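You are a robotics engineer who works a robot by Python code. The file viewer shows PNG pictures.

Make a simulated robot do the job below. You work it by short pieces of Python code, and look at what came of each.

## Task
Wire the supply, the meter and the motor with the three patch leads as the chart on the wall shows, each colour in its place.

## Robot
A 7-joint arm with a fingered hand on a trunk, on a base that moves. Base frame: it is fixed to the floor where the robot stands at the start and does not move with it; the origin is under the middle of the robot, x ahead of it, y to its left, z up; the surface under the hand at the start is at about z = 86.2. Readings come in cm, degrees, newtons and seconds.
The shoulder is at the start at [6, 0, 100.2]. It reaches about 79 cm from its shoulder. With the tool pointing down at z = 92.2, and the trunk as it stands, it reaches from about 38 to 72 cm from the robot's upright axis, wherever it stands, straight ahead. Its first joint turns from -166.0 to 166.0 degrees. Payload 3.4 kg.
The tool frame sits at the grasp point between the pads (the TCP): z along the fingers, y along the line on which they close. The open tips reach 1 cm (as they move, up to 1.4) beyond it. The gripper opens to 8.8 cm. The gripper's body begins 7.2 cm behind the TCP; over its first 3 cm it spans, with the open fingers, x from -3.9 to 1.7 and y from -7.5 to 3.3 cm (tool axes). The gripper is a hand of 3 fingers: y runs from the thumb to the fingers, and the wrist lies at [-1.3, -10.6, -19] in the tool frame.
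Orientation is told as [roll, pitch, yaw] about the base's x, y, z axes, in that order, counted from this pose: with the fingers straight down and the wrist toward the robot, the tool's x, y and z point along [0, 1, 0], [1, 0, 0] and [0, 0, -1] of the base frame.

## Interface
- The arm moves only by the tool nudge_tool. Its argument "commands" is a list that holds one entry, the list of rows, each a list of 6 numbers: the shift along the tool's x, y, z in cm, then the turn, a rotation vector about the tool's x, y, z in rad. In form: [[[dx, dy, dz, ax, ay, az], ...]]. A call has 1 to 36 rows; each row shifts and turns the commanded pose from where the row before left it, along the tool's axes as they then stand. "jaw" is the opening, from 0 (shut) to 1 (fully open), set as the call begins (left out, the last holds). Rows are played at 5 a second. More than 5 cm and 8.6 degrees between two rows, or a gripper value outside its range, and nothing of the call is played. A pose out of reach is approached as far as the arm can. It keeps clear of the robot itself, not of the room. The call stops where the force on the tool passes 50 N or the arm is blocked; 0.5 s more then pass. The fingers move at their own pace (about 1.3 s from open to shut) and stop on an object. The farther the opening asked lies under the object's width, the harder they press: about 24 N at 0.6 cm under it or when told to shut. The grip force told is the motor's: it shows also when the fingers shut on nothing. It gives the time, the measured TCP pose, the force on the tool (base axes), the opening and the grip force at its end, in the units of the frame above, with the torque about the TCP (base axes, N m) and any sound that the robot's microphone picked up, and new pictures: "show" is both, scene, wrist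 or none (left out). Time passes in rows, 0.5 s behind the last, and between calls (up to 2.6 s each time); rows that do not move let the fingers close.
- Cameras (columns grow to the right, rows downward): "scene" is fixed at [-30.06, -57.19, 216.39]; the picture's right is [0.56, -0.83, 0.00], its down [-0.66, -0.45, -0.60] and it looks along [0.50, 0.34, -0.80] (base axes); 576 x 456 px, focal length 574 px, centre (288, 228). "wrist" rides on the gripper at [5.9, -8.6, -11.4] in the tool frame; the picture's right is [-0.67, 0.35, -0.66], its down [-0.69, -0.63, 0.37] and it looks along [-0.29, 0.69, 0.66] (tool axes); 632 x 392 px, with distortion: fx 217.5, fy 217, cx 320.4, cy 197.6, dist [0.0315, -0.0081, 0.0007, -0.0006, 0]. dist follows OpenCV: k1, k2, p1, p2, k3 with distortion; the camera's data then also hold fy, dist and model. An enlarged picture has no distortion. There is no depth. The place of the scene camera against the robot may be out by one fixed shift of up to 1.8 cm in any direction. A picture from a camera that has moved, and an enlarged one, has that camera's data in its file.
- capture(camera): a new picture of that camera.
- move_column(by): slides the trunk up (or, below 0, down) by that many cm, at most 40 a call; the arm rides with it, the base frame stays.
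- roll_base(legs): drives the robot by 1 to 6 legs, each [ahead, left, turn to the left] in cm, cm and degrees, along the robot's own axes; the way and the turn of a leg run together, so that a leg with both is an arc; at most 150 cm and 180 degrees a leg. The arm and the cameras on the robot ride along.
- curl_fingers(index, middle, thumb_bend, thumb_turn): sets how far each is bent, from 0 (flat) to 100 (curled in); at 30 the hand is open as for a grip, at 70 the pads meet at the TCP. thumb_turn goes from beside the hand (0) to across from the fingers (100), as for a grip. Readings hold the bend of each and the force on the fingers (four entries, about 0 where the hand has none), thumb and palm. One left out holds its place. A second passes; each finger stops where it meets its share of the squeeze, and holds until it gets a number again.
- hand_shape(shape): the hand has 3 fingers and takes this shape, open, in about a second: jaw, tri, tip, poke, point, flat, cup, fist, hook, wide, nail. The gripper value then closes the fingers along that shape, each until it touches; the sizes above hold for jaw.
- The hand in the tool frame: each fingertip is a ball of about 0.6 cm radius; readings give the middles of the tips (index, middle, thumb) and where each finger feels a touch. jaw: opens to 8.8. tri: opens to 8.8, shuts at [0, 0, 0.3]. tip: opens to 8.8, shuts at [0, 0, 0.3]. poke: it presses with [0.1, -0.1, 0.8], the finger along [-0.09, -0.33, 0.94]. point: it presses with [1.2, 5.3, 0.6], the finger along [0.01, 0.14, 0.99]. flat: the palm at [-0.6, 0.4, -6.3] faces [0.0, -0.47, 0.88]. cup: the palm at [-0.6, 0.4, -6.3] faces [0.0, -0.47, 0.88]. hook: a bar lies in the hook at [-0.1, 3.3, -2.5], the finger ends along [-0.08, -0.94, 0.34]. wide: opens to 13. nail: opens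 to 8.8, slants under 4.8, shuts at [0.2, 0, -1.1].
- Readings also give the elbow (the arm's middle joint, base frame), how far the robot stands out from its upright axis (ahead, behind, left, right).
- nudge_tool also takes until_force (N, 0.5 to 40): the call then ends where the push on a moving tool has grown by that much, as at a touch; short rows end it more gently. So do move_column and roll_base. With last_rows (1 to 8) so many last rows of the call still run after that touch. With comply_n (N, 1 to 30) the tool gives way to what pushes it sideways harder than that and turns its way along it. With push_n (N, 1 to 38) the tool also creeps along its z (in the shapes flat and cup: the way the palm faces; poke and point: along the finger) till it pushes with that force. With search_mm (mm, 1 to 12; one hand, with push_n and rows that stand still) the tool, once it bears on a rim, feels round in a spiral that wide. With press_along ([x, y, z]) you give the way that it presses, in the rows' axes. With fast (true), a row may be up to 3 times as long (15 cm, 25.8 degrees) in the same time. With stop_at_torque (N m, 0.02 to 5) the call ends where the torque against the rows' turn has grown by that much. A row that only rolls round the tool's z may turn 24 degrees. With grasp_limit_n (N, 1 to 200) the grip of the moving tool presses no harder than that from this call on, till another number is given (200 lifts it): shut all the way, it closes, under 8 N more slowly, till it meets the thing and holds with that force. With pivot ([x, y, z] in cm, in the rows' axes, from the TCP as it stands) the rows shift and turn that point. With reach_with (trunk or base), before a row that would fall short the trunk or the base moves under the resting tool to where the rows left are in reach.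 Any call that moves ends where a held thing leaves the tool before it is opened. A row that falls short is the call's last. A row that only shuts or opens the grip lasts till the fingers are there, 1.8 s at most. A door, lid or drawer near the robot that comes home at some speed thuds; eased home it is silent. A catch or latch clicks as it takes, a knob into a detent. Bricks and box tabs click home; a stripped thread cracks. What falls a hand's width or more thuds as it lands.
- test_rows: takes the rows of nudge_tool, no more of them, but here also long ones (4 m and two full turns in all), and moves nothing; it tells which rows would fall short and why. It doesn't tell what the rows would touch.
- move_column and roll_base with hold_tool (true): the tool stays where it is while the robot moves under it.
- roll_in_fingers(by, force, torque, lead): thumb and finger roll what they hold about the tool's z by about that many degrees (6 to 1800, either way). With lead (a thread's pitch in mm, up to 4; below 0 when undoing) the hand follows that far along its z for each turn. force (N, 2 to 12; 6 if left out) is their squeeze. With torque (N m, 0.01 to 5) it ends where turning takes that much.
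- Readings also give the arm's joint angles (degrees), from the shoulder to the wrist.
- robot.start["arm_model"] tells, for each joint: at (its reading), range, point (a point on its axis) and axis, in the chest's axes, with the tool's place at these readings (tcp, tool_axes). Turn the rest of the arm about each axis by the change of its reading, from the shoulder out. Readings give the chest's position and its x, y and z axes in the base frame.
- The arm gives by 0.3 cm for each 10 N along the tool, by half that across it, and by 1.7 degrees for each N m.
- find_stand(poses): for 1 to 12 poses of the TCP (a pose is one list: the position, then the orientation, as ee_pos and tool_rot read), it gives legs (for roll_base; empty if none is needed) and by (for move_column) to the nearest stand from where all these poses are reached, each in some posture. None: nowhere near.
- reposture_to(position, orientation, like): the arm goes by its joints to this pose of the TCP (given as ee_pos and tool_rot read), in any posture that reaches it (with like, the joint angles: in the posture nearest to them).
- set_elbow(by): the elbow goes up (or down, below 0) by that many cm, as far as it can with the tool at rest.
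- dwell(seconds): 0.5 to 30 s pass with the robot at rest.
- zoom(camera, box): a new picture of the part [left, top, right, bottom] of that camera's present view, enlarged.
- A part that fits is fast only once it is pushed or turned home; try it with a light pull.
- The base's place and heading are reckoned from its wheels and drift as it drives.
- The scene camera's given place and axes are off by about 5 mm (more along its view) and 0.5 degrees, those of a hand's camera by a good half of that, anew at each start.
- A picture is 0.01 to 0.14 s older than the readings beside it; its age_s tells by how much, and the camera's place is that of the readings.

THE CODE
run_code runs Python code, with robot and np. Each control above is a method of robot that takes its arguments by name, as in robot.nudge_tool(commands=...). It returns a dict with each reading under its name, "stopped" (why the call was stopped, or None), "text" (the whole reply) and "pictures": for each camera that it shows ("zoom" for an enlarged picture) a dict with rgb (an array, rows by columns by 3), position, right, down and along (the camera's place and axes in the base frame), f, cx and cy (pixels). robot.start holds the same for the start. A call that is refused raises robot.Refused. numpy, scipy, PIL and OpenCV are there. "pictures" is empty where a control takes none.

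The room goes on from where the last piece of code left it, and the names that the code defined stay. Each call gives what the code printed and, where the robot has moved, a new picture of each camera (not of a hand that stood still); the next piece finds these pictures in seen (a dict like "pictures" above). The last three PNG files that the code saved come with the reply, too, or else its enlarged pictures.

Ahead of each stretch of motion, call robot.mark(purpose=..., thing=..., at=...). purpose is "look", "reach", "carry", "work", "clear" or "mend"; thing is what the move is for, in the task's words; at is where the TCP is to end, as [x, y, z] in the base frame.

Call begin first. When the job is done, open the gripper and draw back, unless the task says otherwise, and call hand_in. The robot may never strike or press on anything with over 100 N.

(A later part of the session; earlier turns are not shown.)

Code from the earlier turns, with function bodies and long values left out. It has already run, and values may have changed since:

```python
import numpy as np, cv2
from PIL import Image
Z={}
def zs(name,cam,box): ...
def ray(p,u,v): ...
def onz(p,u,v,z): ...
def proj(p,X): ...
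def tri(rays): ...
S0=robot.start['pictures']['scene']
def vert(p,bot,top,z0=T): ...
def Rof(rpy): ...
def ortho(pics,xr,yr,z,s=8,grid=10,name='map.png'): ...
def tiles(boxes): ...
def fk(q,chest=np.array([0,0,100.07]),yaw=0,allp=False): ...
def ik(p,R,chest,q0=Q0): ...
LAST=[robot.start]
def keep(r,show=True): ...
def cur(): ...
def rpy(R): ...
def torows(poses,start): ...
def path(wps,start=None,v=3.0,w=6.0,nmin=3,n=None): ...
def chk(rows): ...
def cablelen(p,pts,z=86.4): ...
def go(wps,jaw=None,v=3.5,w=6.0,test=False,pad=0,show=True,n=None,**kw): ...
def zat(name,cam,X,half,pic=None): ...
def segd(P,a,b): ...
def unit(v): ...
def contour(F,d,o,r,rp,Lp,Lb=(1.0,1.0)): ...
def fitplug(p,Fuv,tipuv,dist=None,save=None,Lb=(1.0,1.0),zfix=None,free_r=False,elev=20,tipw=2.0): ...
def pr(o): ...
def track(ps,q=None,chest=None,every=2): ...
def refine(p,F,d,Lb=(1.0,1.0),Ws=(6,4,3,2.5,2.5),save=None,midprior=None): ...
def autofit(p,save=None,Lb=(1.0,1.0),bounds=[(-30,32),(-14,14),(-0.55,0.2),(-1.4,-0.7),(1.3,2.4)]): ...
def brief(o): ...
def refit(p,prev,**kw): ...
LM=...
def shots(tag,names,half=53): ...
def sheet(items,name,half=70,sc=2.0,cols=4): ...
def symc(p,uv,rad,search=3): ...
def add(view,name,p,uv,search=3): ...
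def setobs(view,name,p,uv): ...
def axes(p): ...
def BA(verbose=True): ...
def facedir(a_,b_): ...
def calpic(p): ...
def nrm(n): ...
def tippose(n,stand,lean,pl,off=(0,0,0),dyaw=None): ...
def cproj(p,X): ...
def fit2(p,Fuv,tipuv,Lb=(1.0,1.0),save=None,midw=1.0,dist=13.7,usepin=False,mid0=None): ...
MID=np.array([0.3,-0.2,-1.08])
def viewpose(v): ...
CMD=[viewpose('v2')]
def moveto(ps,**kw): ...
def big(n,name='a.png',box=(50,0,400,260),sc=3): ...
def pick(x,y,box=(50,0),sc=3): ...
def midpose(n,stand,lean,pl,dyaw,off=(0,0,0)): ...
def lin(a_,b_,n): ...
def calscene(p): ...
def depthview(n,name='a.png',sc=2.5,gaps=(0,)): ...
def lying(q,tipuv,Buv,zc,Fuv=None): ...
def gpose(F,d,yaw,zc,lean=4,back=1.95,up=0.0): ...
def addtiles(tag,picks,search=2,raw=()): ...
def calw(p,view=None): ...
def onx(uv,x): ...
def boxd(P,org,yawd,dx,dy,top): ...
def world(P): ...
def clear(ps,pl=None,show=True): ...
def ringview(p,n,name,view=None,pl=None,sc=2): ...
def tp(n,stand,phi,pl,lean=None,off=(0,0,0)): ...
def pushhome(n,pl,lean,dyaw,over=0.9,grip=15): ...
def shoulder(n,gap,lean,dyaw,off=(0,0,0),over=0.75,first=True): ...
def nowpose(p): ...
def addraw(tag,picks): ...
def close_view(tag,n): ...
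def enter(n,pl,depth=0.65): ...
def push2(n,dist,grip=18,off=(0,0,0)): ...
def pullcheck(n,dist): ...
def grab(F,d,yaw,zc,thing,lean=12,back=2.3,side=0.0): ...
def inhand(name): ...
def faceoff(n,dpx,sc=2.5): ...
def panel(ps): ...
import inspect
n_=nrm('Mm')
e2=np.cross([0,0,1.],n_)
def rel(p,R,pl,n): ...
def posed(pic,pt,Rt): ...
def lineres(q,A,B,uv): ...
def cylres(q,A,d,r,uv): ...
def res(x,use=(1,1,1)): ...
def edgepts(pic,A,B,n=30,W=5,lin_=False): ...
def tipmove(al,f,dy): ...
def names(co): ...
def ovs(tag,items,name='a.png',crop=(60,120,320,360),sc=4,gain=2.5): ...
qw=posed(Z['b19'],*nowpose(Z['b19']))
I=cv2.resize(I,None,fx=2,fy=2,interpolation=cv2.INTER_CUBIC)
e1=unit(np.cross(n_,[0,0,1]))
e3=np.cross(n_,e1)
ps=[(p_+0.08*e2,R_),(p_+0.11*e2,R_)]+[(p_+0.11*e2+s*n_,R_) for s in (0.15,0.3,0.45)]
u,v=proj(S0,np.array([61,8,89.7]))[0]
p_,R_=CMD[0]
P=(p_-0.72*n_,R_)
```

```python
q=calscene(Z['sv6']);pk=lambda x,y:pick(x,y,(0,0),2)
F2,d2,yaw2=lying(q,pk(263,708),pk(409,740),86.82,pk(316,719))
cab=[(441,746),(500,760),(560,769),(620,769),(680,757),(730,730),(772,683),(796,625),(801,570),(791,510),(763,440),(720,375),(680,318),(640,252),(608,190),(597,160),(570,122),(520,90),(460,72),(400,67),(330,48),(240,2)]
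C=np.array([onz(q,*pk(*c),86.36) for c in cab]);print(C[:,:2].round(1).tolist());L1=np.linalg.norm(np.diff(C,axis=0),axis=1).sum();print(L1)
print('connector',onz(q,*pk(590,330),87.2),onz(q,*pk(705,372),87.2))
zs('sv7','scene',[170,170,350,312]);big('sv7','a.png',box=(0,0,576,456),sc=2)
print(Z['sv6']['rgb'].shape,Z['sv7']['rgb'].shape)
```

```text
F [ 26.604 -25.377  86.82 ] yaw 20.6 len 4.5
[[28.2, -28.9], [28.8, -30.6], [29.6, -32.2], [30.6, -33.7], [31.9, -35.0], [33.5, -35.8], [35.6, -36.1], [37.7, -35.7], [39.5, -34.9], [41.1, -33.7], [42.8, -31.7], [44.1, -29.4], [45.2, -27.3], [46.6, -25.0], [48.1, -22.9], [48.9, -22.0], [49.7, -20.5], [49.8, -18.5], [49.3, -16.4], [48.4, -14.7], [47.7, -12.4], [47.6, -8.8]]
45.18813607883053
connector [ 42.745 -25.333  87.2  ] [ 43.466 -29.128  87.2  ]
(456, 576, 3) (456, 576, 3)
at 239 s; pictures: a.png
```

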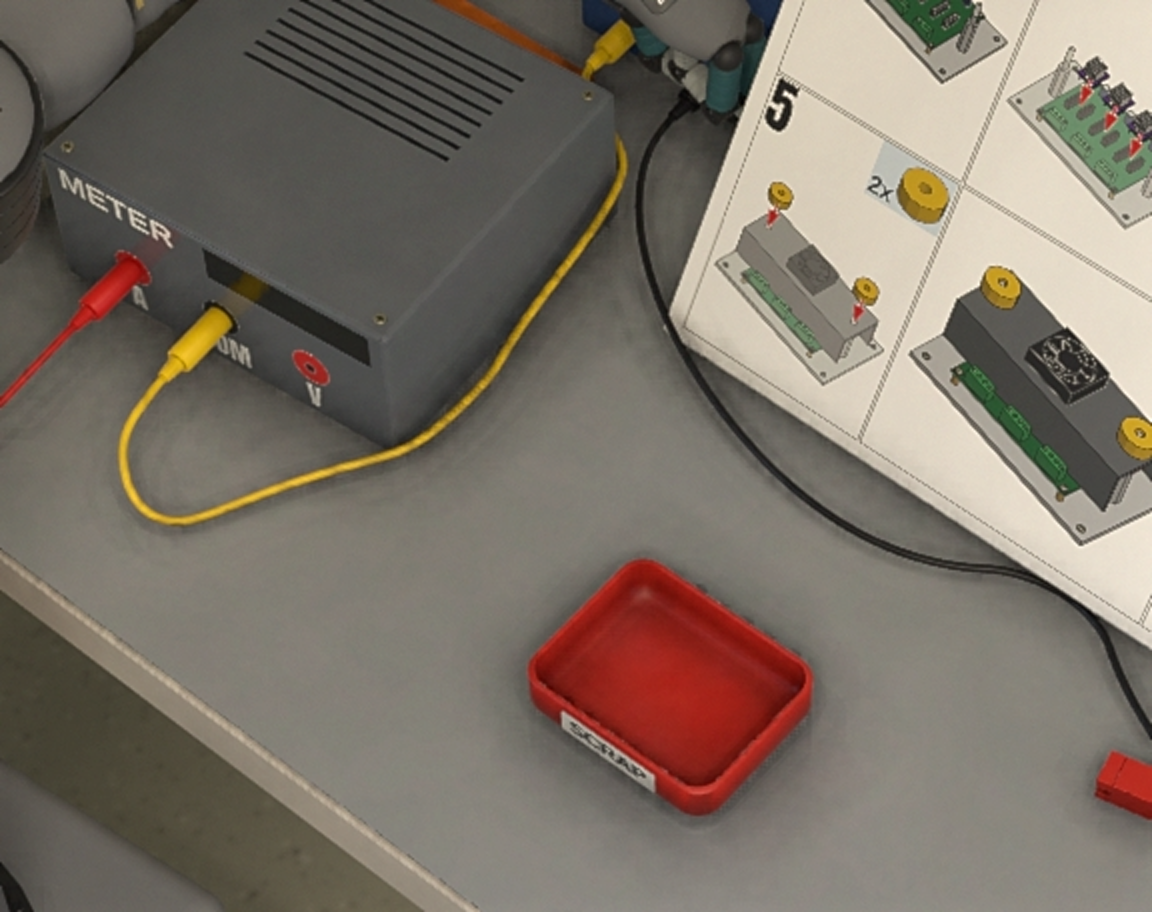

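```python
q=calscene(Z['sv7'])
cab2=[((683,112),89.6),((655,145),89.1),((641,190),88.3),((645,260),87.0),((672,330),86.5),((720,410),86.36),((790,485),86.36),((870,538),86.36)]
C2=np.array([onz(q,*pk(*c),zz) for c,zz in cab2]);print(C2.round(1).tolist())
full=np.vstack([C2[:-1],C[::-1]]);Lc=np.linalg.norm(np.diff(full,axis=0),axis=1).sum();print('cable between reliefs',Lc)
for c,zz in (((647,560),88.6),((810,682),88.6),((706,792),88.6),((530,670),88.6),((668,330),86.2),((180,522),86.4),((122,450),87.5)): print(onz(q,*pk(*c),zz).round(1))
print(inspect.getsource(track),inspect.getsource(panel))
print(LAST[0]['text'])
```

```text
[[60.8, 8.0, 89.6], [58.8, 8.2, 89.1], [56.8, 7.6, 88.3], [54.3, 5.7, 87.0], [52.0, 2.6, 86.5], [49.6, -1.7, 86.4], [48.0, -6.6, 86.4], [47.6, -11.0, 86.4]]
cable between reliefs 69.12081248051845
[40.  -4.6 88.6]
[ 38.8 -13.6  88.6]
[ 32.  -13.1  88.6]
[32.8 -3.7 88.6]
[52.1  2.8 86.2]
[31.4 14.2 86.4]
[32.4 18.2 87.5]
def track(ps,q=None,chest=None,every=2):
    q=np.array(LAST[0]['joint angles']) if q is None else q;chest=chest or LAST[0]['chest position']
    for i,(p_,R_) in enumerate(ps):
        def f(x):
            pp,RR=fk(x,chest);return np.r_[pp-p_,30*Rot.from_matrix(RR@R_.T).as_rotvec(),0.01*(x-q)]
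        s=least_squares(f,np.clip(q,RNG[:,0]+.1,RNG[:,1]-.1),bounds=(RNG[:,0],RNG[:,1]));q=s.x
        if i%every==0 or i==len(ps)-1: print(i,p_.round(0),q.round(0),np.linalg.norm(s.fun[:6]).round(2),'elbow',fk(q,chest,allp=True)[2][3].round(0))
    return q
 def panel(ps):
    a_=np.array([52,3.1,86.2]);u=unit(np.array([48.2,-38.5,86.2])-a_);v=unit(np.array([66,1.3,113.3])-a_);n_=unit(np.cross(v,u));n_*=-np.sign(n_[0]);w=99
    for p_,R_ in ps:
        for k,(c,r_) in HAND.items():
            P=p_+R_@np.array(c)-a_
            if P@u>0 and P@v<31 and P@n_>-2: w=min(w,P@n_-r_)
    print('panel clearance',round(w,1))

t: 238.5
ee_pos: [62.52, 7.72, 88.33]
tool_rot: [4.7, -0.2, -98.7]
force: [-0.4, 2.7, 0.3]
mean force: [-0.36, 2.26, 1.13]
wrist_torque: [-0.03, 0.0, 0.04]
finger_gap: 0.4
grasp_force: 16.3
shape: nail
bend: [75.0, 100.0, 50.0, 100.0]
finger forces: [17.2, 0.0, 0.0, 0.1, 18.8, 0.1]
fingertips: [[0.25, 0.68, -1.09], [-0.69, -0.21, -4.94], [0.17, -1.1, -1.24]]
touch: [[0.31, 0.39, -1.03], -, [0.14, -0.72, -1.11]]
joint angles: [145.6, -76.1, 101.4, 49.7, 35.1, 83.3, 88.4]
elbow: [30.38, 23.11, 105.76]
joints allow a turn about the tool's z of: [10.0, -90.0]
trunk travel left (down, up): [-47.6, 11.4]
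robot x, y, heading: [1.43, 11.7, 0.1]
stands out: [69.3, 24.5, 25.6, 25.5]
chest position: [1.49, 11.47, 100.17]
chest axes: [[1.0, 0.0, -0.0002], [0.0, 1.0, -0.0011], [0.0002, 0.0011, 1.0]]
at 239 s; pictures: none, as the robot has not moved
```

```python
Pp=(CMD[0][0]-0.28*n_,CMD[0][1])
pg,Rg=gpose(F2,d2,yaw2,86.82,12,2.3);print(pg,rpy(Rg))
wps=[([61.6,8.0,90.6],[4.8,0,-98]),([60.6,9.2,94.5],[5,0,-95]),([58.0,9.8,99.5],[6,0,-88]),([49,6,103],[8,0,-62]),([38,-8,102],[10,0,-20]),([29.5,-23,96],[12,0,14]),(pg+[0,0,4.0],Rg)]
ps=path(wps,start=Pp,v=3.2,w=6.5);print(len(ps));clear(ps);panel(ps)
rows=torows(ps,CMD[0]);print(np.linalg.norm(np.array(rows)[:,:3],axis=1).max(),np.degrees(np.linalg.norm(np.array(rows)[:,3:],axis=1).max()))
print(robot.test_rows(commands=[rows])['text'])
q_=track(ps,every=3)
```

```text
[ 27.5   -27.476  85.669] [12.     0.    20.606]
25
[((1.11, 'motor', 0), 'tIP'), ((1.19, 'motor', 0), 'tMCP'), ((1.22, 'motor', 0), 'iPIP'), ((1.23, 'motor', 0), 'iDIP'), ((1.29, 'motor', 0), 'iprox'), ((1.68, 'motor', 0), 'tmid'), ((2.08, 'cyl', 0), 'cam')]
panel clearance 9.1
3.3723766640005155 6.833188483456434
every row is in reach
fingertips at the last pose, as now bent (base frame): [[28.1, -27.4, 90.6], [28.0, -29.3, 94.1], [26.6, -28.1, 90.7]]
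0 [62.  8. 90.] [143. -74. 101.  53.  35.  83.  87.] 0.0 elbow [ 30.  24. 107.]
3 [59. 10. 97.] [134. -65.  95.  63.  30.  82.  77.] 0.01 elbow [ 26.  26. 111.]
6 [ 53.   8. 102.] [112. -52.  85.  91.  26.  65.  57.] 0.01 elbow [ 18.  29. 117.]
9 [ 47.   4. 103.] [ 89. -38.  65. 114.  25.  48.  29.] 0.01 elbow [ 11.  26. 122.]
12 [ 42.  -2. 103.] [ 73. -26.  39. 124.  32.  41. -10.] 0.01 elbow [  7.  21. 125.]
15 [ 37.  -9. 102.] [ 71. -13.  19. 120.  41.  52. -51.] 0.01 elbow [  8.  14. 126.]
18 [ 33. -17.  99.] [ 77.   7.  11. 104.  40.  69. -79.] 0.0 elbow [ 10.   5. 126.]
21 [ 29. -24.  95.] [ 81.  28.  10.  84.  34.  80. -93.] 0.0 elbow [ 11.  -3. 122.]
24 [ 28. -27.  90.] [  82.   40.    9.   75.   31.   82. -100.] 0.0 elbow [ 11.  -8. 118.]
at 239 s; pictures: scene, wrist
```

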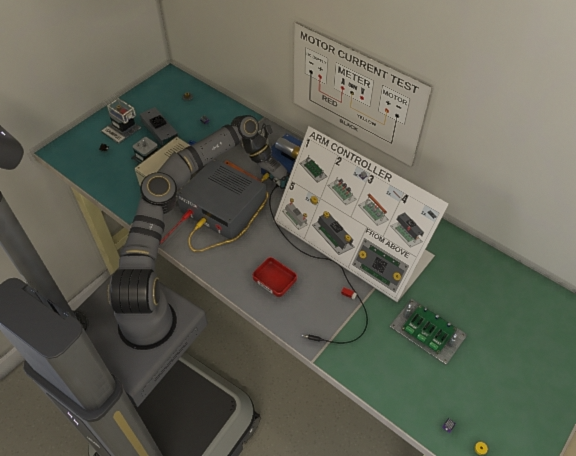

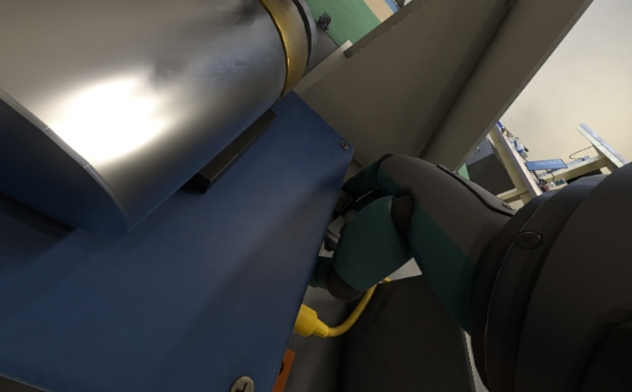

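```python
robot.mark(purpose='work',thing='light pull on the black plug in the motor minus socket',at=[float(x) for x in Pp[0]])
r=moveto(lin(CMD[0],Pp,2),pad=2)
u,v=proj(S0,np.array([61,8,89.7]))[0];zs('sv5','scene',[int(u)-24,int(v)-19,int(u)+24,int(v)+19]);ovs('sv5',[(LM['Mm'],nrm('Mm')),(LM['Mp'],nrm('Mp'))])
```

```text
{'t': 239.5, 'stopped': None, 'ee_pos': [62.31, 7.72, 88.37], 'tool_rot': [4.8, -0.4, -98.7], 'force': [3.7, 1.5, -0.7], 'wrist_torque': [-0.02, 0.08, 0.05], 'finger_gap': 0.46, 'grasp_force': 16.3, 'finger forces': [14.4, 0.0, 0.0, 0.0, 15.9, 0.0], 'fingertips': [[0.44, 0.61, -1.12], [-0.69, -0.21, -4.94], [0.34, -1.07, -1.19]], 'joint angles': [144.9, -75.9, 101.3, 50.9, 35.1, 82.9, 88.1], 'elbow': [29.99, 23.49, 106.0], 'robot x, y, heading': [1.42, 11.7, 0.1], 'chest position': [1.52, 11.46, 100.17]}
['mean force: [4.28, 0.94, 1.02]', 'touch: [[0.42, 0.43, -1.1], -, [0.19, -0.76, -1.23]]', "joints allow a turn about the tool's z of: [10.0, -90.0]"]
believed [62.163  7.801 88.492] [  4.785  -0.345 -98.844]
at 240 s; pictures: scene, wrist, a.png
```

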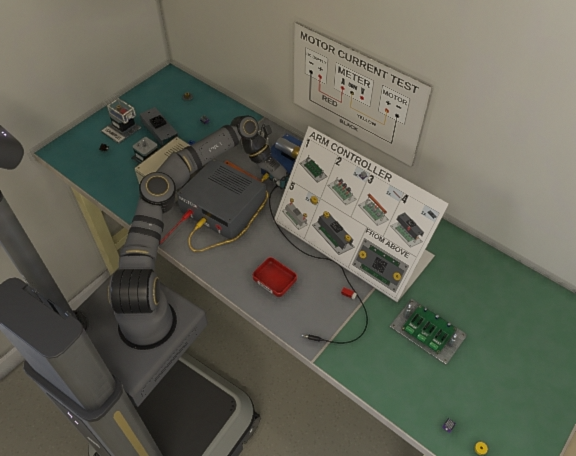

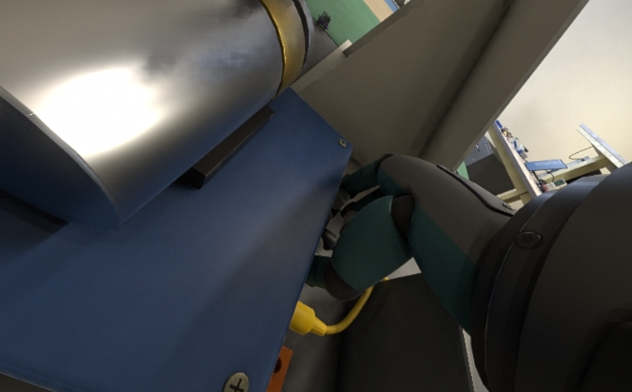

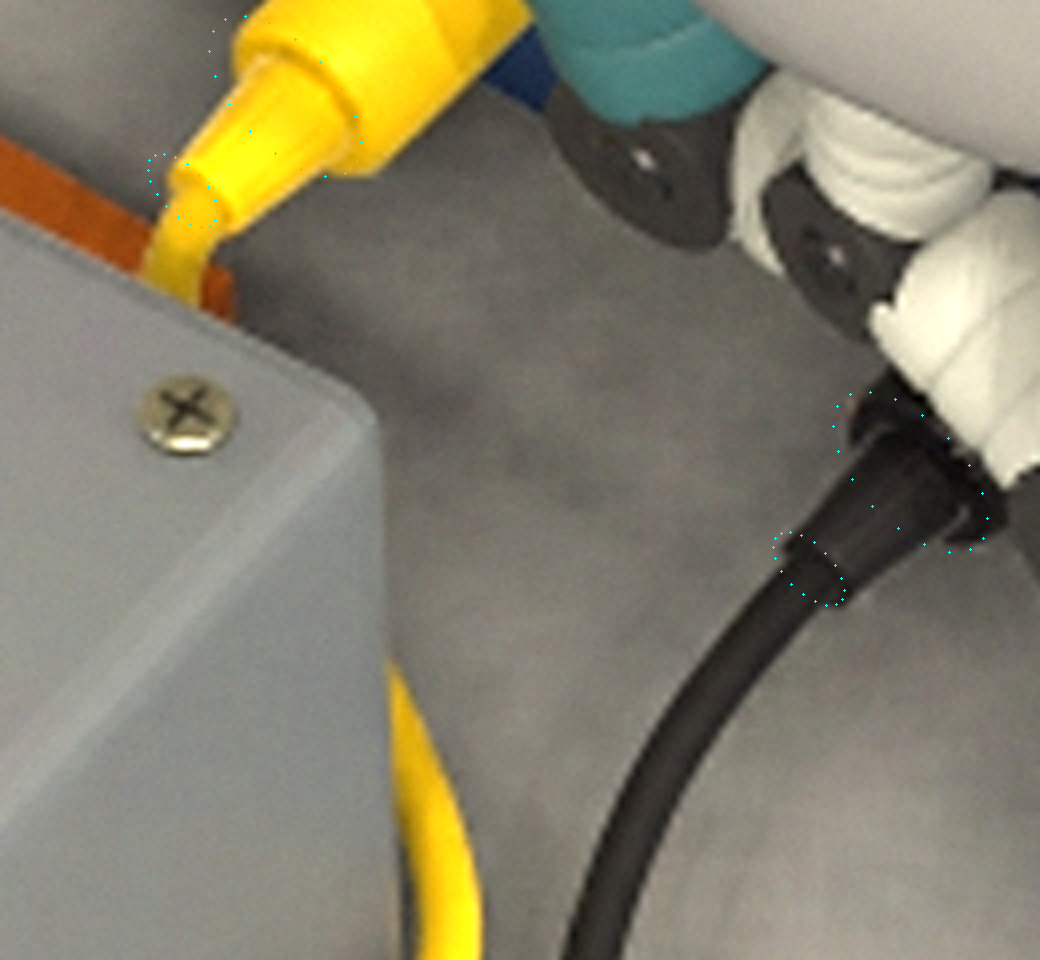

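```python
ps=[CMD[0]]*2+path(wps,start=CMD[0],v=3.2,w=6.5)
robot.mark(purpose='clear',thing='black plug in the motor minus socket',at=[float(x) for x in ps[5][0]])
robot.mark(purpose='reach',thing='second black plug',at=[float(x) for x in ps[-1][0]]) if False else None
r=moveto(ps[:3],jaw=0.21) if False else None
robot.mark(purpose='clear',thing='black plug in the motor minus socket',at=[float(x) for x in ps[7][0]])
r=moveto(ps[:8],jaw=0.21)
print(r['force'])
if not r['stopped']:
    robot.mark(purpose='reach',thing='second black plug',at=[float(x) for x in ps[-1][0]])
    r=moveto(ps[8:],jaw=0.25)
z=zs('b2a','wrist',[215,150,375,250]);z['tcp']=cur();big('b2a','a.png',box=(0,0,632,395),sc=2)
depthview('Mm','b.png')
```

```text
{'t': 243.2, 'stopped': None, 'ee_pos': [55.93, 9.06, 100.88], 'tool_rot': [6.6, 0.4, -81.8], 'force': [0.2, -1.1, 1.1], 'wrist_torque': [0.02, -0.04, -0.01], 'finger_gap': 1.89, 'grasp_force': 0.0, 'finger forces': [0.1, 0.0, 0.0, 0.0, 0.0, 0.0], 'fingertips': [[0.25, 1.56, -1.01], [-0.68, -0.31, -3.99], [0.24, -1.56, -1.08]], 'joint angles': [121.3, -56.6, 89.7, 79.8, 28.0, 72.5, 64.2], 'elbow': [21.71, 27.92, 114.48], 'robot x, y, heading': [1.42, 11.7, 0.1], 'chest position': [1.49, 11.47, 100.17]}
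["joints allow a turn about the tool's z of: [50.0, -170.0]"]
believed [ 55.738   9.37  100.99 ] [  6.667   0.038 -81.744]
[0.2, -1.1, 1.1]
{'t': 248.4, 'stopped': None, 'ee_pos': [27.57, -27.65, 89.51], 'tool_rot': [12.4, 0.2, 20.4], 'force': [-0.7, -0.4, -0.1], 'wrist_torque': [0.01, 0.0, 0.01], 'finger_gap': 2.05, 'grasp_force': 0.0, 'finger forces': [0.0, 0.0, 0.1, 0.0, 0.0, 0.0], 'fingertips': [[0.22, 1.69, -1.04], [-0.72, -0.27, -3.97], [0.22, -1.71, -1.11]], 'joint angles': [76.7, 40.6, 1.5, 74.2, 34.6, 83.0, -101.5], 'elbow': [12.09, -7.7, 117.79], 'robot x, y, heading': [1.42, 11.7, 0.1], 'chest position': [1.43, 11.55, 100.14]}
["joints allow a turn about the tool's z of: [210.0, -40.0]"]
believed [ 27.5   -27.476  89.669] [12.     0.    20.606]
px per cm along the axis [-62.601  59.153]
at 248 s; pictures: scene, wrist, a.png, b.png
```

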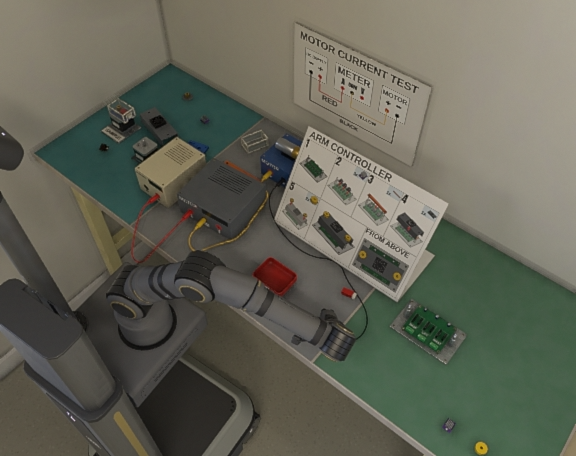

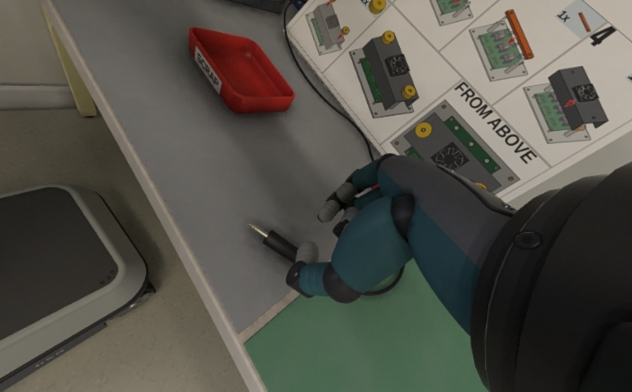

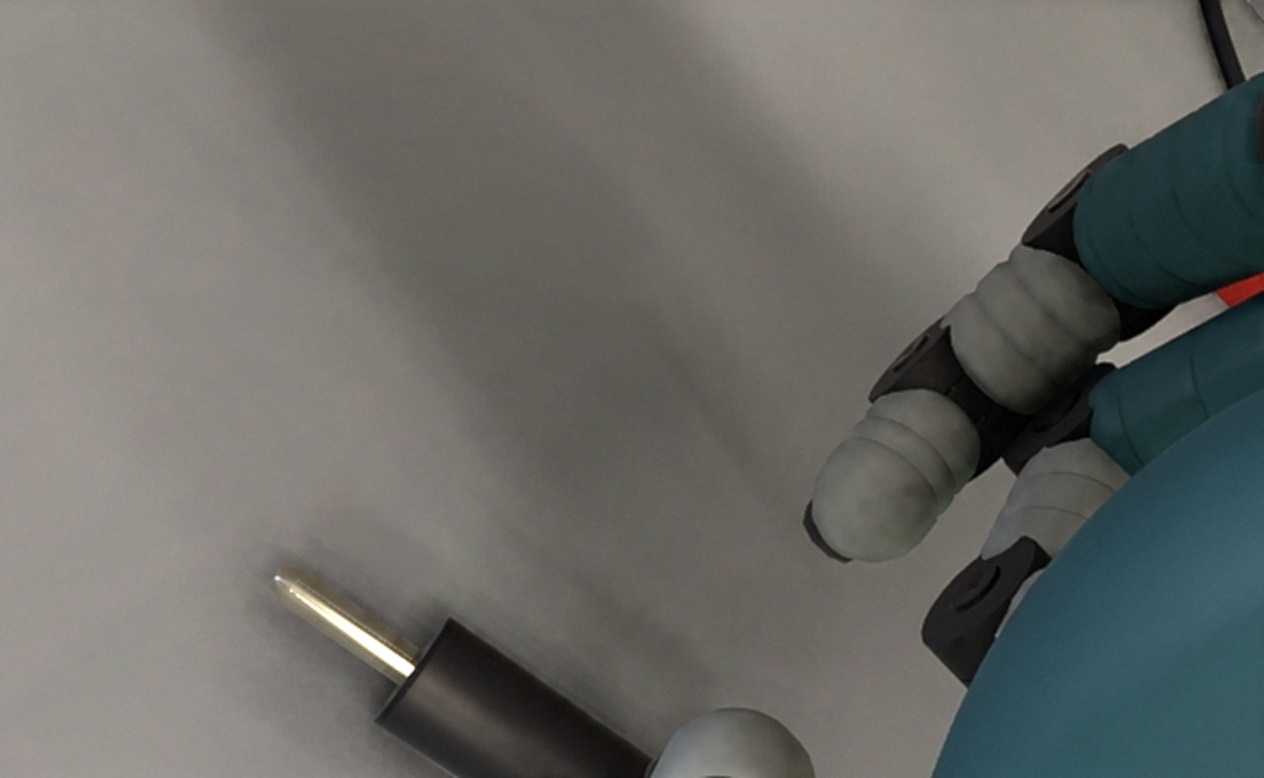

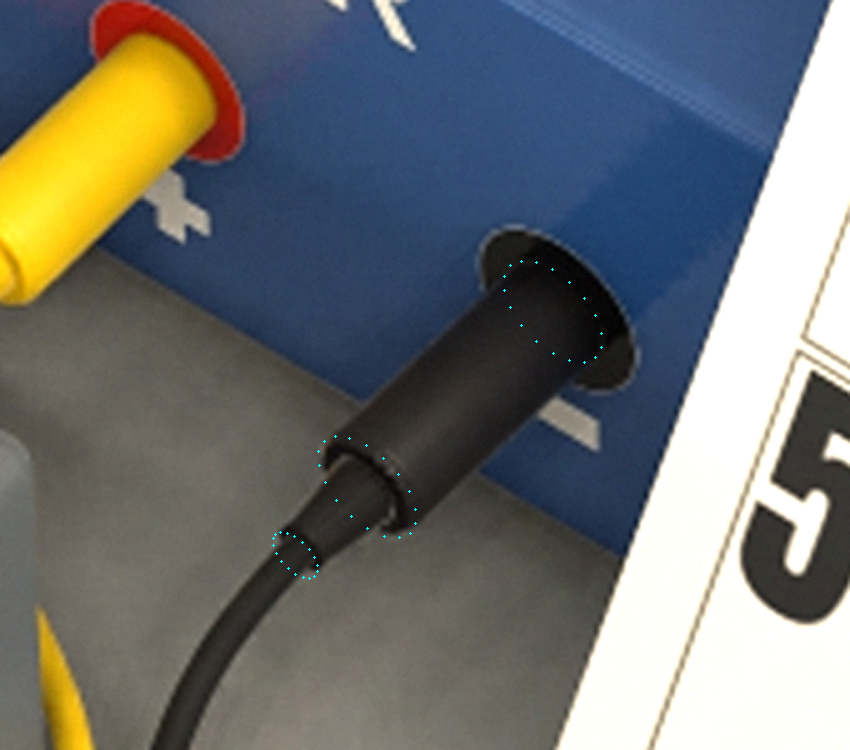

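```python
z=Z['b2a'];qw=calw(z)
Fw,dw,yw=lying(qw,pk(277,578),pk(577,785),86.82,pk(413,670));print(F2,yaw2)
o=fit2(z,pk(413,670),pk(277,578),Lb=(1.2,0.5),dist=16,save='b.png');pn,Rn=nowpose(z);print(pn,rpy(Rn),pn+Rn@o['Ft'],Rn@o['dt'],-np.degrees(np.arctan2(*(Rn@o['dt'])[:2])))
zs('sv8','scene',[100,130,226,230]);big('sv8','a.png',box=(0,0,576,456),sc=2)
```

```text
F [ 26.445 -25.565  86.82 ] yaw 20.0 len 3.59
[ 26.604 -25.377  86.82 ] 20.606296831807008
[ 27.579 -27.687  89.559] [12.358  0.182 20.37 ] [ 26.508 -25.501  86.694] [-0.439  0.88   0.18 ] 26.509661196649812
at 248 s; pictures: b.png, a.png
```

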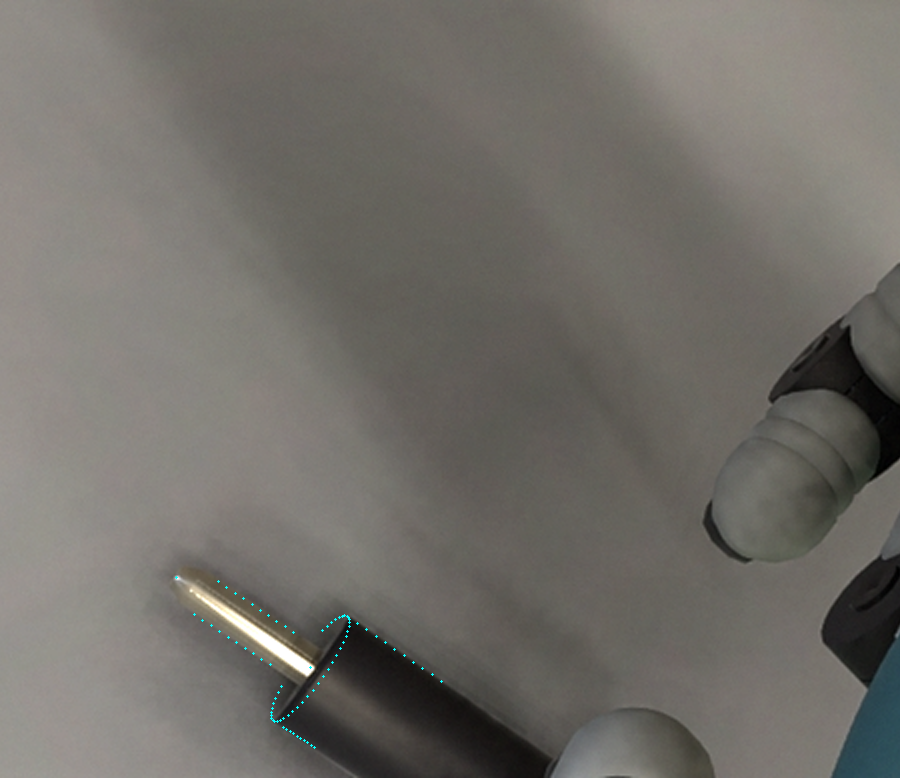

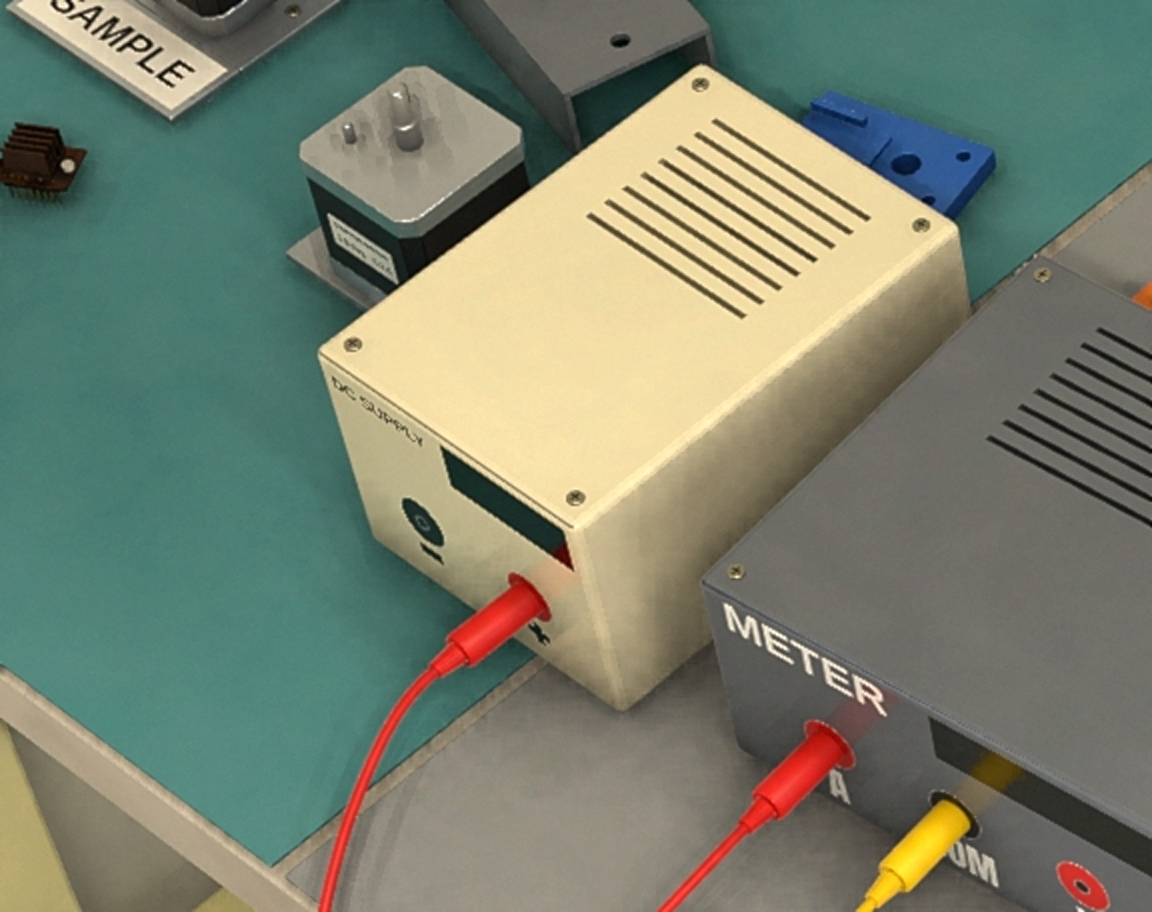

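```python
CMD[0]=nowpose(Z['b2a'])
pg,Rg=gpose(Fw,dw,yw,86.82,12,2.3)
PLn=dict(Ft=np.array([2.5,-0.2,-0.75]),dt=unit(np.array([1,0,0.15])),ang=np.array([0,-8.5]),mid=MID);PLn['tipt']=PLn['Ft']+1.6*PLn['dt']
Pend=tp('Sm',3.0,0,PLn);print(Pend[0],rpy(Pend[1]))
cw=[([29,-29,93],[20,0,22]),([35,-30,103],[34,0,24]),([41,-25,109],[40,0,20]),([43,-12,111],[40,0,8]),([42,2,110],[37,0,-10]),([36,17,106],[30,0,-45]),([30.5,32,100],[20,0,-80]),([30,42,94],[13,0,-94]),Pend]
ps=path(cw,start=(pg+[0,0,2.1],Rg),v=2.6,w=6);print(len(ps));clear(ps,PLn);panel(ps)
for a_,b_ in ((0,30),):
    print(robot.test_rows(commands=[torows([(pg+[0,0,2.1],Rg)]+ps[1::2],CMD[0])])['text'])
q_=track(ps,every=4)
```

```text
[32.076 40.135 88.627] [  8.5   0.  -95.3]
43
[((2.72, 'table', 0), 'iDIP'), ((2.89, 'table', 0), 'tIP'), ((2.97, 'supply', 42), 'tip'), ((3.05, 'table', 0), 'relief'), ((3.07, 'table', 0), 'stub'), ((3.44, 'table', 0), 'mPIP'), ((4.27, 'table', 0), 'iPIP')]
panel clearance 14.7
would fall short: row 4, 5, 6, 7, 8, 16, 17, 18, 19, 20, 21, 22 (row 4: joint 6 at its end (1 is at the shoulder); short by 3.5 cm and 4.0 degrees; another posture of the arm reaches the last pose; with reach_with the robot looks for a place from which the rows are in reach)
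fingertips at the last pose, as now bent (base frame): [[31.2, 39.1, 90.4], [30.0, 41.2, 93.1], [31.4, 42.5, 90.5]]
0 [ 28. -28.  89.] [  77.   43.    1.   72.   35.   84. -102.] 0.0 elbow [ 12.  -8. 117.]
4 [ 31. -30.  97.] [ 76.  66.  18.  20.  24. 115. -72.] 0.89 elbow [ 15. -13. 108.]
8 [ 37. -29. 105.] [ 77.  64.  56.  21.   0. 115. -50.] 6.42 elbow [ 16. -12. 110.]
12 [ 42. -22. 110.] [ 70.  63.  63.  17.   0. 115. -33.] 3.4 elbow [ 19. -10. 111.]
16 [ 43. -11. 111.] [ 93.  43.  72.  66.  11.  86. -25.] 0.02 elbow [ 10.  -7. 119.]
20 [ 42.  -1. 110.] [133.  27. 106. 103.  22.  62. -19.] 0.02 elbow [  3.   1. 124.]
24 [ 40.   9. 109.] [153.  44. 147. 130. -10.  41.  32.] 0.05 elbow [ -6.   3. 121.]
28 [ 36.  18. 106.] [ 83.  64. 147. 140. -76.  97. 128.] 0.01 elbow [ 12. -10. 114.]
32 [ 32.  27. 102.] [ 70.  25. 140. 127. -53.  97. 159.] 0.01 elbow [ 12.   4. 125.]
36 [30. 37. 98.] [ 76. -17. 137. 100. -20.  92. 157.] 0.01 elbow [  7.  22. 124.]
40 [31. 41. 91.] [ 88. -36. 142.  87.  -4.  92. 154.] 0.0 elbow [  9.  29. 120.]
42 [32. 40. 89.] [ 91. -38. 142.  89.  -3.  88. 151.] 0.0 elbow [ 10.  29. 119.]
at 248 s; pictures: scene, wrist
```

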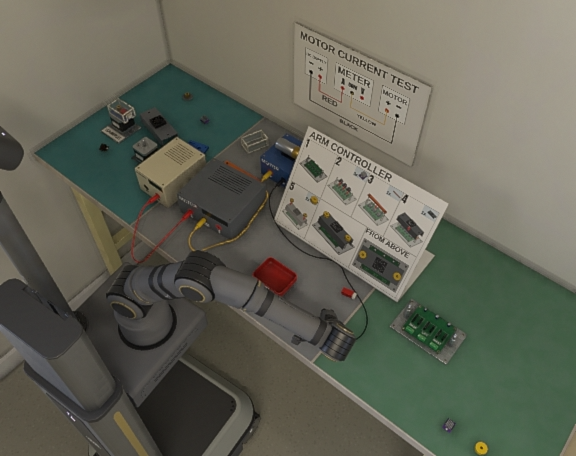

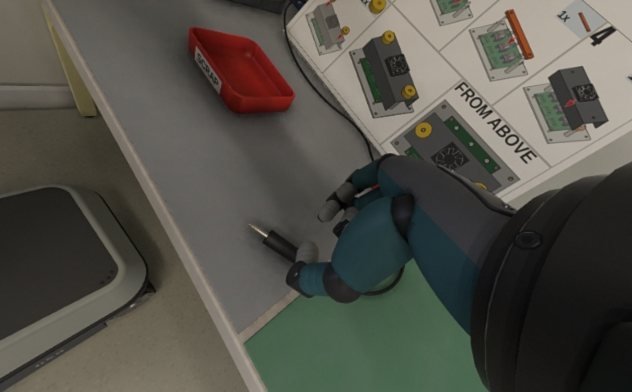

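```python
def trial(cw,v=2.6,step=2,tr=False):
    ps=path(cw,start=(pg+[0,0,2.1],Rg),v=v,w=6)
    t_=robot.test_rows(commands=[torows([(pg+[0,0,2.1],Rg)]+ps[::-1][::step][::-1],CMD[0])])['text'].split('\n')[0];print(len(ps),t_)
    if tr: track(ps,every=4)
    return ps
tail=[([36,17,104],[20,0,-66]),([30.5,32,99],[16,0,-88]),([30,42,93.5],[12,0,-95]),Pend]
cands={
'a':[([29,-29,93],[14,0,18]),([35,-29,102],[18,0,8]),([41,-24,107],[22,0,-2]),([43,-12,108],[24,0,-15]),([42,2,107],[24,0,-38])]+tail,
'b':[([29,-29,93],[14,-3,18]),([35,-29,102],[22,-12,10]),([41,-24,107],[28,-18,0]),([43,-12,108],[30,-15,-12]),([42,2,107],[28,-8,-35])]+tail,
'c':[([29,-29,93],[14,0,14]),([35,-29,102],[22,0,-5]),([41,-24,107],[28,0,-20]),([43,-12,108],[30,0,-30]),([42,2,107],[28,0,-45])]+tail,
'd':[([29,-29,93],[12,0,18]),([35,-29,101],[12,0,10]),([41,-24,105],[14,0,0]),([43,-12,106],[16,0,-15]),([42,2,106],[18,0,-38])]+tail}
for k,c in cands.items(): print(k);trial(c,tr=True)
```

```text
a
42 every row is in reach
0 [ 28. -28.  89.] [  77.   42.    1.   74.   35.   82. -102.] 0.0 elbow [ 12.  -8. 117.]
4 [ 31. -29.  97.] [ 74.  43.   2.  56.  37.  93. -84.] 0.0 elbow [ 13.  -8. 117.]
8 [ 38. -28. 105.] [ 68.  46.   2.  39.  40.  97. -59.] 0.0 elbow [ 16.  -8. 116.]
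12 [ 42. -20. 108.] [ 61.  24.   2.  68.  42.  81. -48.] 0.01 elbow [ 14.  -0. 123.]
16 [ 43.  -9. 108.] [ 55.  -1.   6. 100.  42.  62. -35.] 0.0 elbow [  9.   9. 126.]
20 [ 42.   1. 107.] [ 55. -26.  19. 123.  37.  46.  -7.] 0.01 elbow [  3.  19. 125.]
24 [ 39.  11. 106.] [ 59. -55.  38. 133.  34.  52.  28.] 0.0 elbow [ -1.  29. 117.]
28 [ 35.  20. 103.] [ 58. -77.  50. 129.  33.  73.  58.] 0.0 elbow [ -4.  34. 108.]
32 [ 31.  29. 100.] [ 56. -84.  60. 116.  34.  94.  84.] 0.0 elbow [ -5.  34. 105.]
36 [30. 39. 96.] [ 64. -84.  71.  92.  42. 109. 106.] 0.0 elbow [ -1.  36. 104.]
40 [32. 41. 89.] [ 69. -84.  82.  88.  46. 106. 112.] 0.0 elbow [  1.  37. 103.]
41 [32. 40. 89.] [ 69. -84.  83.  89.  46. 104. 112.] 0.0 elbow [  1.  37. 103.]
b
42 every row is in reach
0 [ 28. -28.  89.] [  77.   42.    2.   74.   35.   82. -102.] 0.0 elbow [ 12.  -8. 117.]
4 [ 31. -29.  97.] [ 77.  45.   4.  55.  41.  95. -87.] 0.01 elbow [ 12.  -9. 116.]
8 [ 38. -28. 105.] [ 75.  47.   8.  45.  51.  96. -67.] 0.0 elbow [ 14.  -9. 115.]
12 [ 42. -20. 108.] [ 73.  24.  11.  79.  59.  79. -66.] 0.01 elbow [ 12.  -1. 123.]
16 [ 43.  -9. 108.] [ 69.  -3.  14. 109.  63.  62. -58.] 0.0 elbow [  9.  10. 126.]
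20 [ 42.   1. 107.] [ 68. -32.  25. 131.  61.  47. -31.] 0.01 elbow [  5.  23. 124.]
24 [ 39.  11. 106.] [ 71. -66.  40. 136.  51.  58.  14.] 0.01 elbow [  2.  34. 113.]
28 [ 35.  20. 103.] [ 65. -84.  48. 129.  41.  79.  51.] 0.01 elbow [ -1.  36. 105.]
32 [ 31.  29. 100.] [ 56. -84.  60. 116.  34.  94.  84.] 0.0 elbow [ -4.  34. 105.]
36 [30. 39. 96.] [ 64. -84.  71.  92.  41. 109. 106.] 0.0 elbow [ -1.  36. 104.]
40 [32. 41. 89.] [ 69. -84.  82.  88.  46. 106. 112.] 0.0 elbow [  1.  37. 103.]
41 [32. 40. 89.] [ 69. -84.  83.  89.  46. 104. 112.] 0.0 elbow [  1.  37. 103.]
c
42 every row is in reach
0 [ 28. -28.  89.] [  77.   42.    1.   74.   35.   82. -102.] 0.0 elbow [ 12.  -8. 117.]
4 [ 31. -29.  97.] [ 74.  40.   1.  62.  39.  88. -80.] 0.0 elbow [ 13.  -7. 118.]
8 [ 38. -28. 105.] [ 69.  36.   0.  56.  44.  85. -51.] 0.0 elbow [ 14.  -5. 119.]
12 [ 42. -20. 108.] [ 61.  16.   1.  81.  45.  69. -37.] 0.01 elbow [ 13.   2. 124.]
16 [ 43.  -9. 108.] [ 55.  -7.   6. 108.  44.  54. -25.] 0.0 elbow [  8.  11. 126.]
20 [ 42.   1. 107.] [ 56. -29.  21. 126.  39.  43.  -0.] 0.01 elbow [  3.  21. 124.]
24 [ 39.  11. 106.] [ 60. -56.  38. 134.  35.  52.  30.] 0.0 elbow [ -1.  30. 117.]
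28 [ 35.  20. 103.] [ 58. -77.  50. 129.  33.  73.  58.] 0.0 elbow [ -4.  34. 108.]
32 [ 31.  29. 100.] [ 56. -84.  60. 116.  34.  94.  83.] 0.0 elbow [ -5.  34. 105.]
36 [30. 39. 96.] [ 64. -84.  71.  92.  42. 109. 107.] 0.0 elbow [ -1.  36. 104.]
40 [32. 41. 89.] [ 69. -84.  82.  88.  46. 106. 112.] 0.0 elbow [  1.  37. 103.]
41 [32. 40. 89.] [ 69. -84.  83.  89.  46. 104. 112.] 0.0 elbow [  1.  37. 103.]
d
41 every row is in reach
0 [ 27. -28.  89.] [  77.   42.    1.   74.   35.   82. -102.] 0.0 elbow [ 12.  -8. 117.]
4 [ 31. -29.  97.] [ 74.  40.   2.  61.  36.  89. -87.] 0.0 elbow [ 13.  -7. 118.]
8 [ 39. -27. 104.] [ 65.  37.   2.  54.  38.  86. -66.] 0.0 elbow [ 15.  -5. 119.]
12 [ 42. -18. 106.] [ 57.  16.   2.  82.  38.  69. -52.] 0.01 elbow [ 13.   3. 124.]
16 [ 43.  -7. 106.] [ 52.  -8.   8. 108.  34.  52. -30.] 0.0 elbow [  8.  12. 126.]
20 [ 42.   3. 106.] [ 55. -30.  26. 125.  28.  44.   5.] 0.01 elbow [  3.  21. 124.]
24 [ 38.  12. 105.] [ 57. -58.  41. 133.  29.  55.  38.] 0.0 elbow [ -2.  30. 116.]
28 [ 34.  22. 103.] [ 55. -77.  52. 127.  31.  77.  66.] 0.0 elbow [ -5.  33. 108.]
32 [31. 31. 99.] [ 56. -84.  63. 112.  35.  97.  89.] 0.0 elbow [ -4.  35. 104.]
36 [30. 41. 95.] [ 66. -84.  74.  87.  44. 111. 111.] 0.0 elbow [  0.  36. 104.]
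40 [32. 40. 89.] [ 69. -84.  83.  89.  46. 104. 112.] 0.0 elbow [  1.  37. 103.]
at 248 s; pictures: scene, wrist
```

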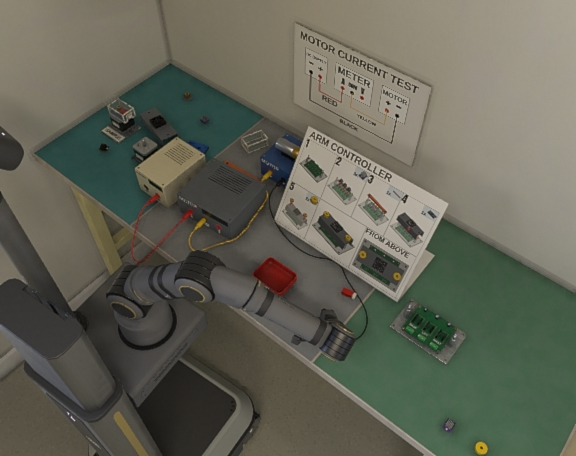

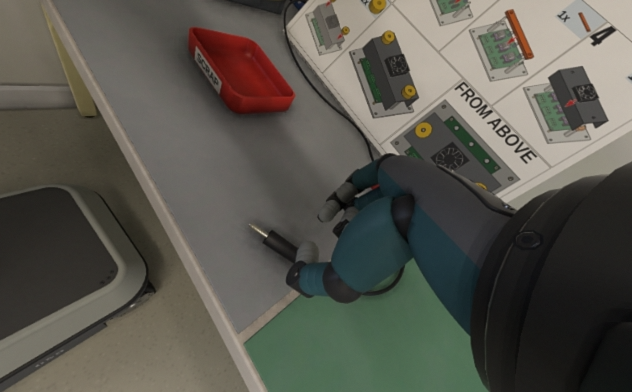

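```python
r=grab(Fw,dw,yw,86.82,'second black plug',lean=12,back=2.3)
z=zs('b2b','wrist',[225,160,331,226]);z['tcp']=cur();big('b2b','a.png',box=(0,0,632,389),sc=2)
```

```text
{'t': 251.4, 'stopped': "stopped in row 10: the force on the tool changed by as much as was asked; the commanded pose now lies on the row's line, as far along as the tool got", 'ee_pos': [27.44, -27.6, 85.85], 'tool_rot': [11.9, 0.1, 20.4], 'force': [-0.4, 0.7, 1.2], 'wrist_torque': [-0.01, 0.03, -0.02], 'finger_gap': 2.23, 'grasp_force': 0.1, 'finger forces': [0.1, 0.0, 0.0, 0.0, 0.6, 0.0], 'fingertips': [[0.22, 1.69, -1.04], [-0.72, -0.27, -3.97], [0.19, -1.78, -1.26]], 'joint angles': [77.1, 43.4, 1.8, 76.9, 35.0, 78.3, -105.2], 'elbow': [12.12, -8.67, 116.95], 'robot x, y, heading': [1.42, 11.7, 0.1], 'chest position': [1.43, 11.56, 100.14]}
['touch: [-, -, [-0.24, -1.27, -0.47]]', "joints allow a turn about the tool's z of: [220.0, -50.0]", "stopped in row 10: the force on the tool changed by as much as was asked; the commanded pose now lies on the row's line, as far along as the tool got"]
believed [ 27.44 -27.6   85.85] [11.9  0.1 20.4]
target z 85.66895263919089
{'t': 253.3, 'stopped': None, 'ee_pos': [27.33, -27.55, 85.59], 'tool_rot': [11.9, 0.0, 20.4], 'force': [0.6, -0.3, 2.3], 'wrist_torque': [-0.01, -0.05, -0.02], 'finger_gap': 0.76, 'grasp_force': 4.6, 'finger forces': [5.2, 0.0, 0.0, 0.0, 5.2, 0.1], 'fingertips': [[0.29, 0.81, -1.04], [-0.74, -0.27, -4.74], [0.17, -1.37, -1.22]], 'joint angles': [77.2, 43.5, 1.7, 76.9, 35.1, 78.2, -105.3], 'elbow': [11.98, -8.65, 116.8], 'robot x, y, heading': [1.42, 11.7, 0.1], 'chest position': [1.42, 11.56, 100.15]}
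['mean force: [-0.02, -0.18, 1.96]', 'touch: [[0.12, 0.46, -1.01], -, [0.13, -0.8, -1.06]]', "joints allow a turn about the tool's z of: [220.0, -50.0]"]
at 253 s; pictures: scene, wrist, a.png
```

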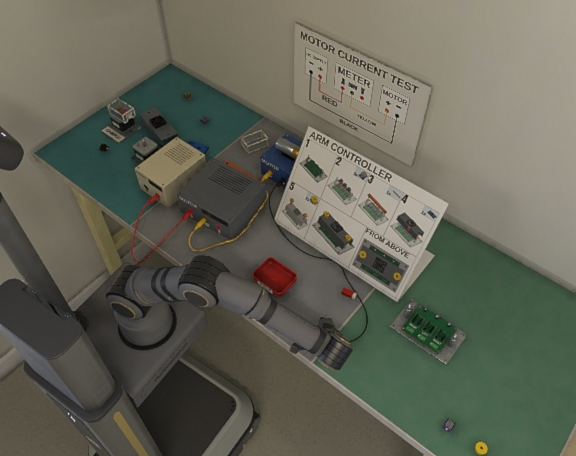

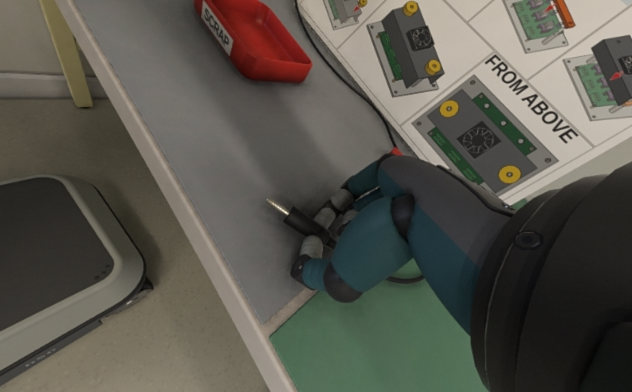

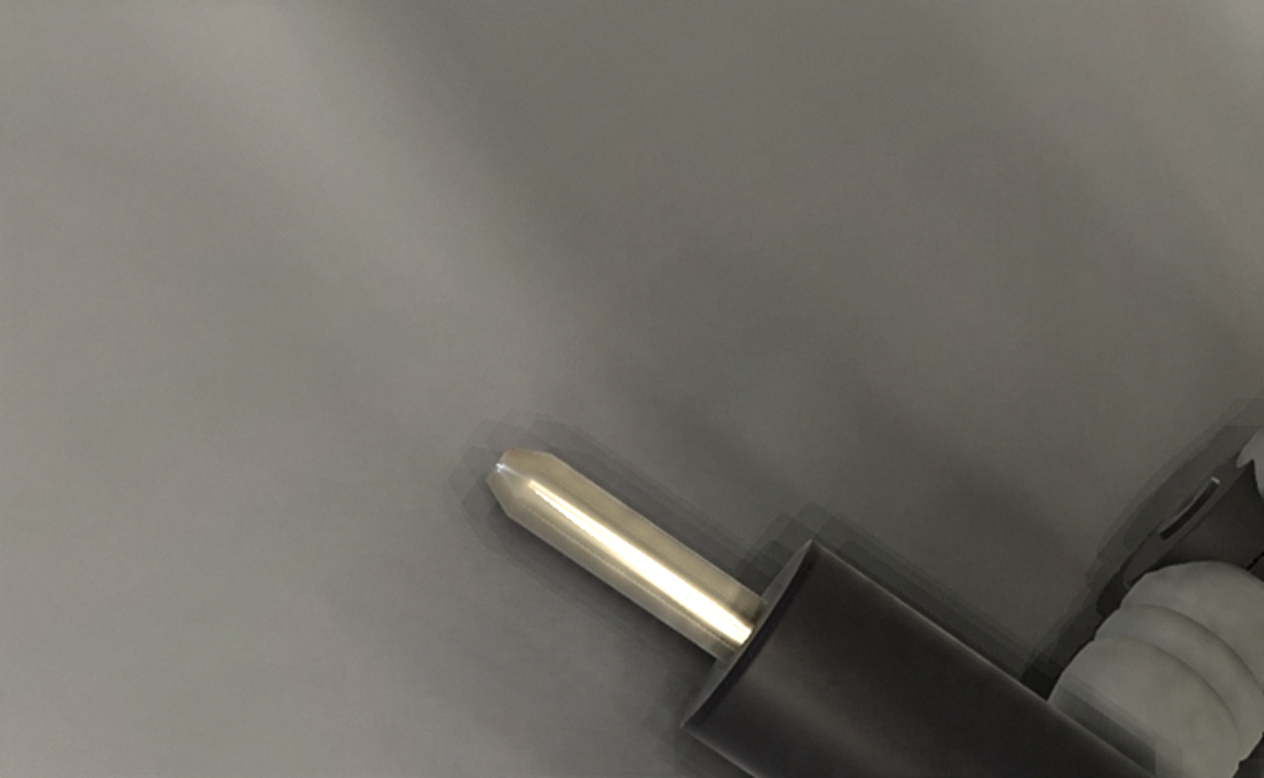

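```python
PL=fit2(Z['b2b'],pk(749,634),pk(497,465),mid0=MID,Lb=(1.6,1.6),dist=13.9);brief(PL)
CMD[0]=nowpose(Z['b2b']);p_,R_=CMD[0]
cw=[([29,-29,93],[14,0,20]),([35.5,-29.5,102],[17,-3,17]),([42,-25,107.5],[22,-5,10])]
ps=[(p_+[0,0,h],R_) for h in (0.5,1.3)]+path(cw,start=(p_+[0,0,1.3],R_),v=2.4,w=6)
print(len(ps),robot.test_rows(commands=[torows(ps,CMD[0])])['text'].split('\n')[0]);panel(ps)
```

```text
ang(yaw,up) [ -0.4 -14.1] mid [ 0.25 -0.32 -1.26] Ft [ 2.48 -0.34 -0.7 ] tipt [ 4.03 -0.35 -0.31] score 0.83
16 would fall short: row 12 (row 12: the arm is stretched; short by 2.2 cm and 2.0 degrees; another posture of the arm reaches the last pose; with reach_with the robot looks for a place from which the rows are in reach)
panel clearance 14.0
at 253 s; pictures: scene, wrist
```

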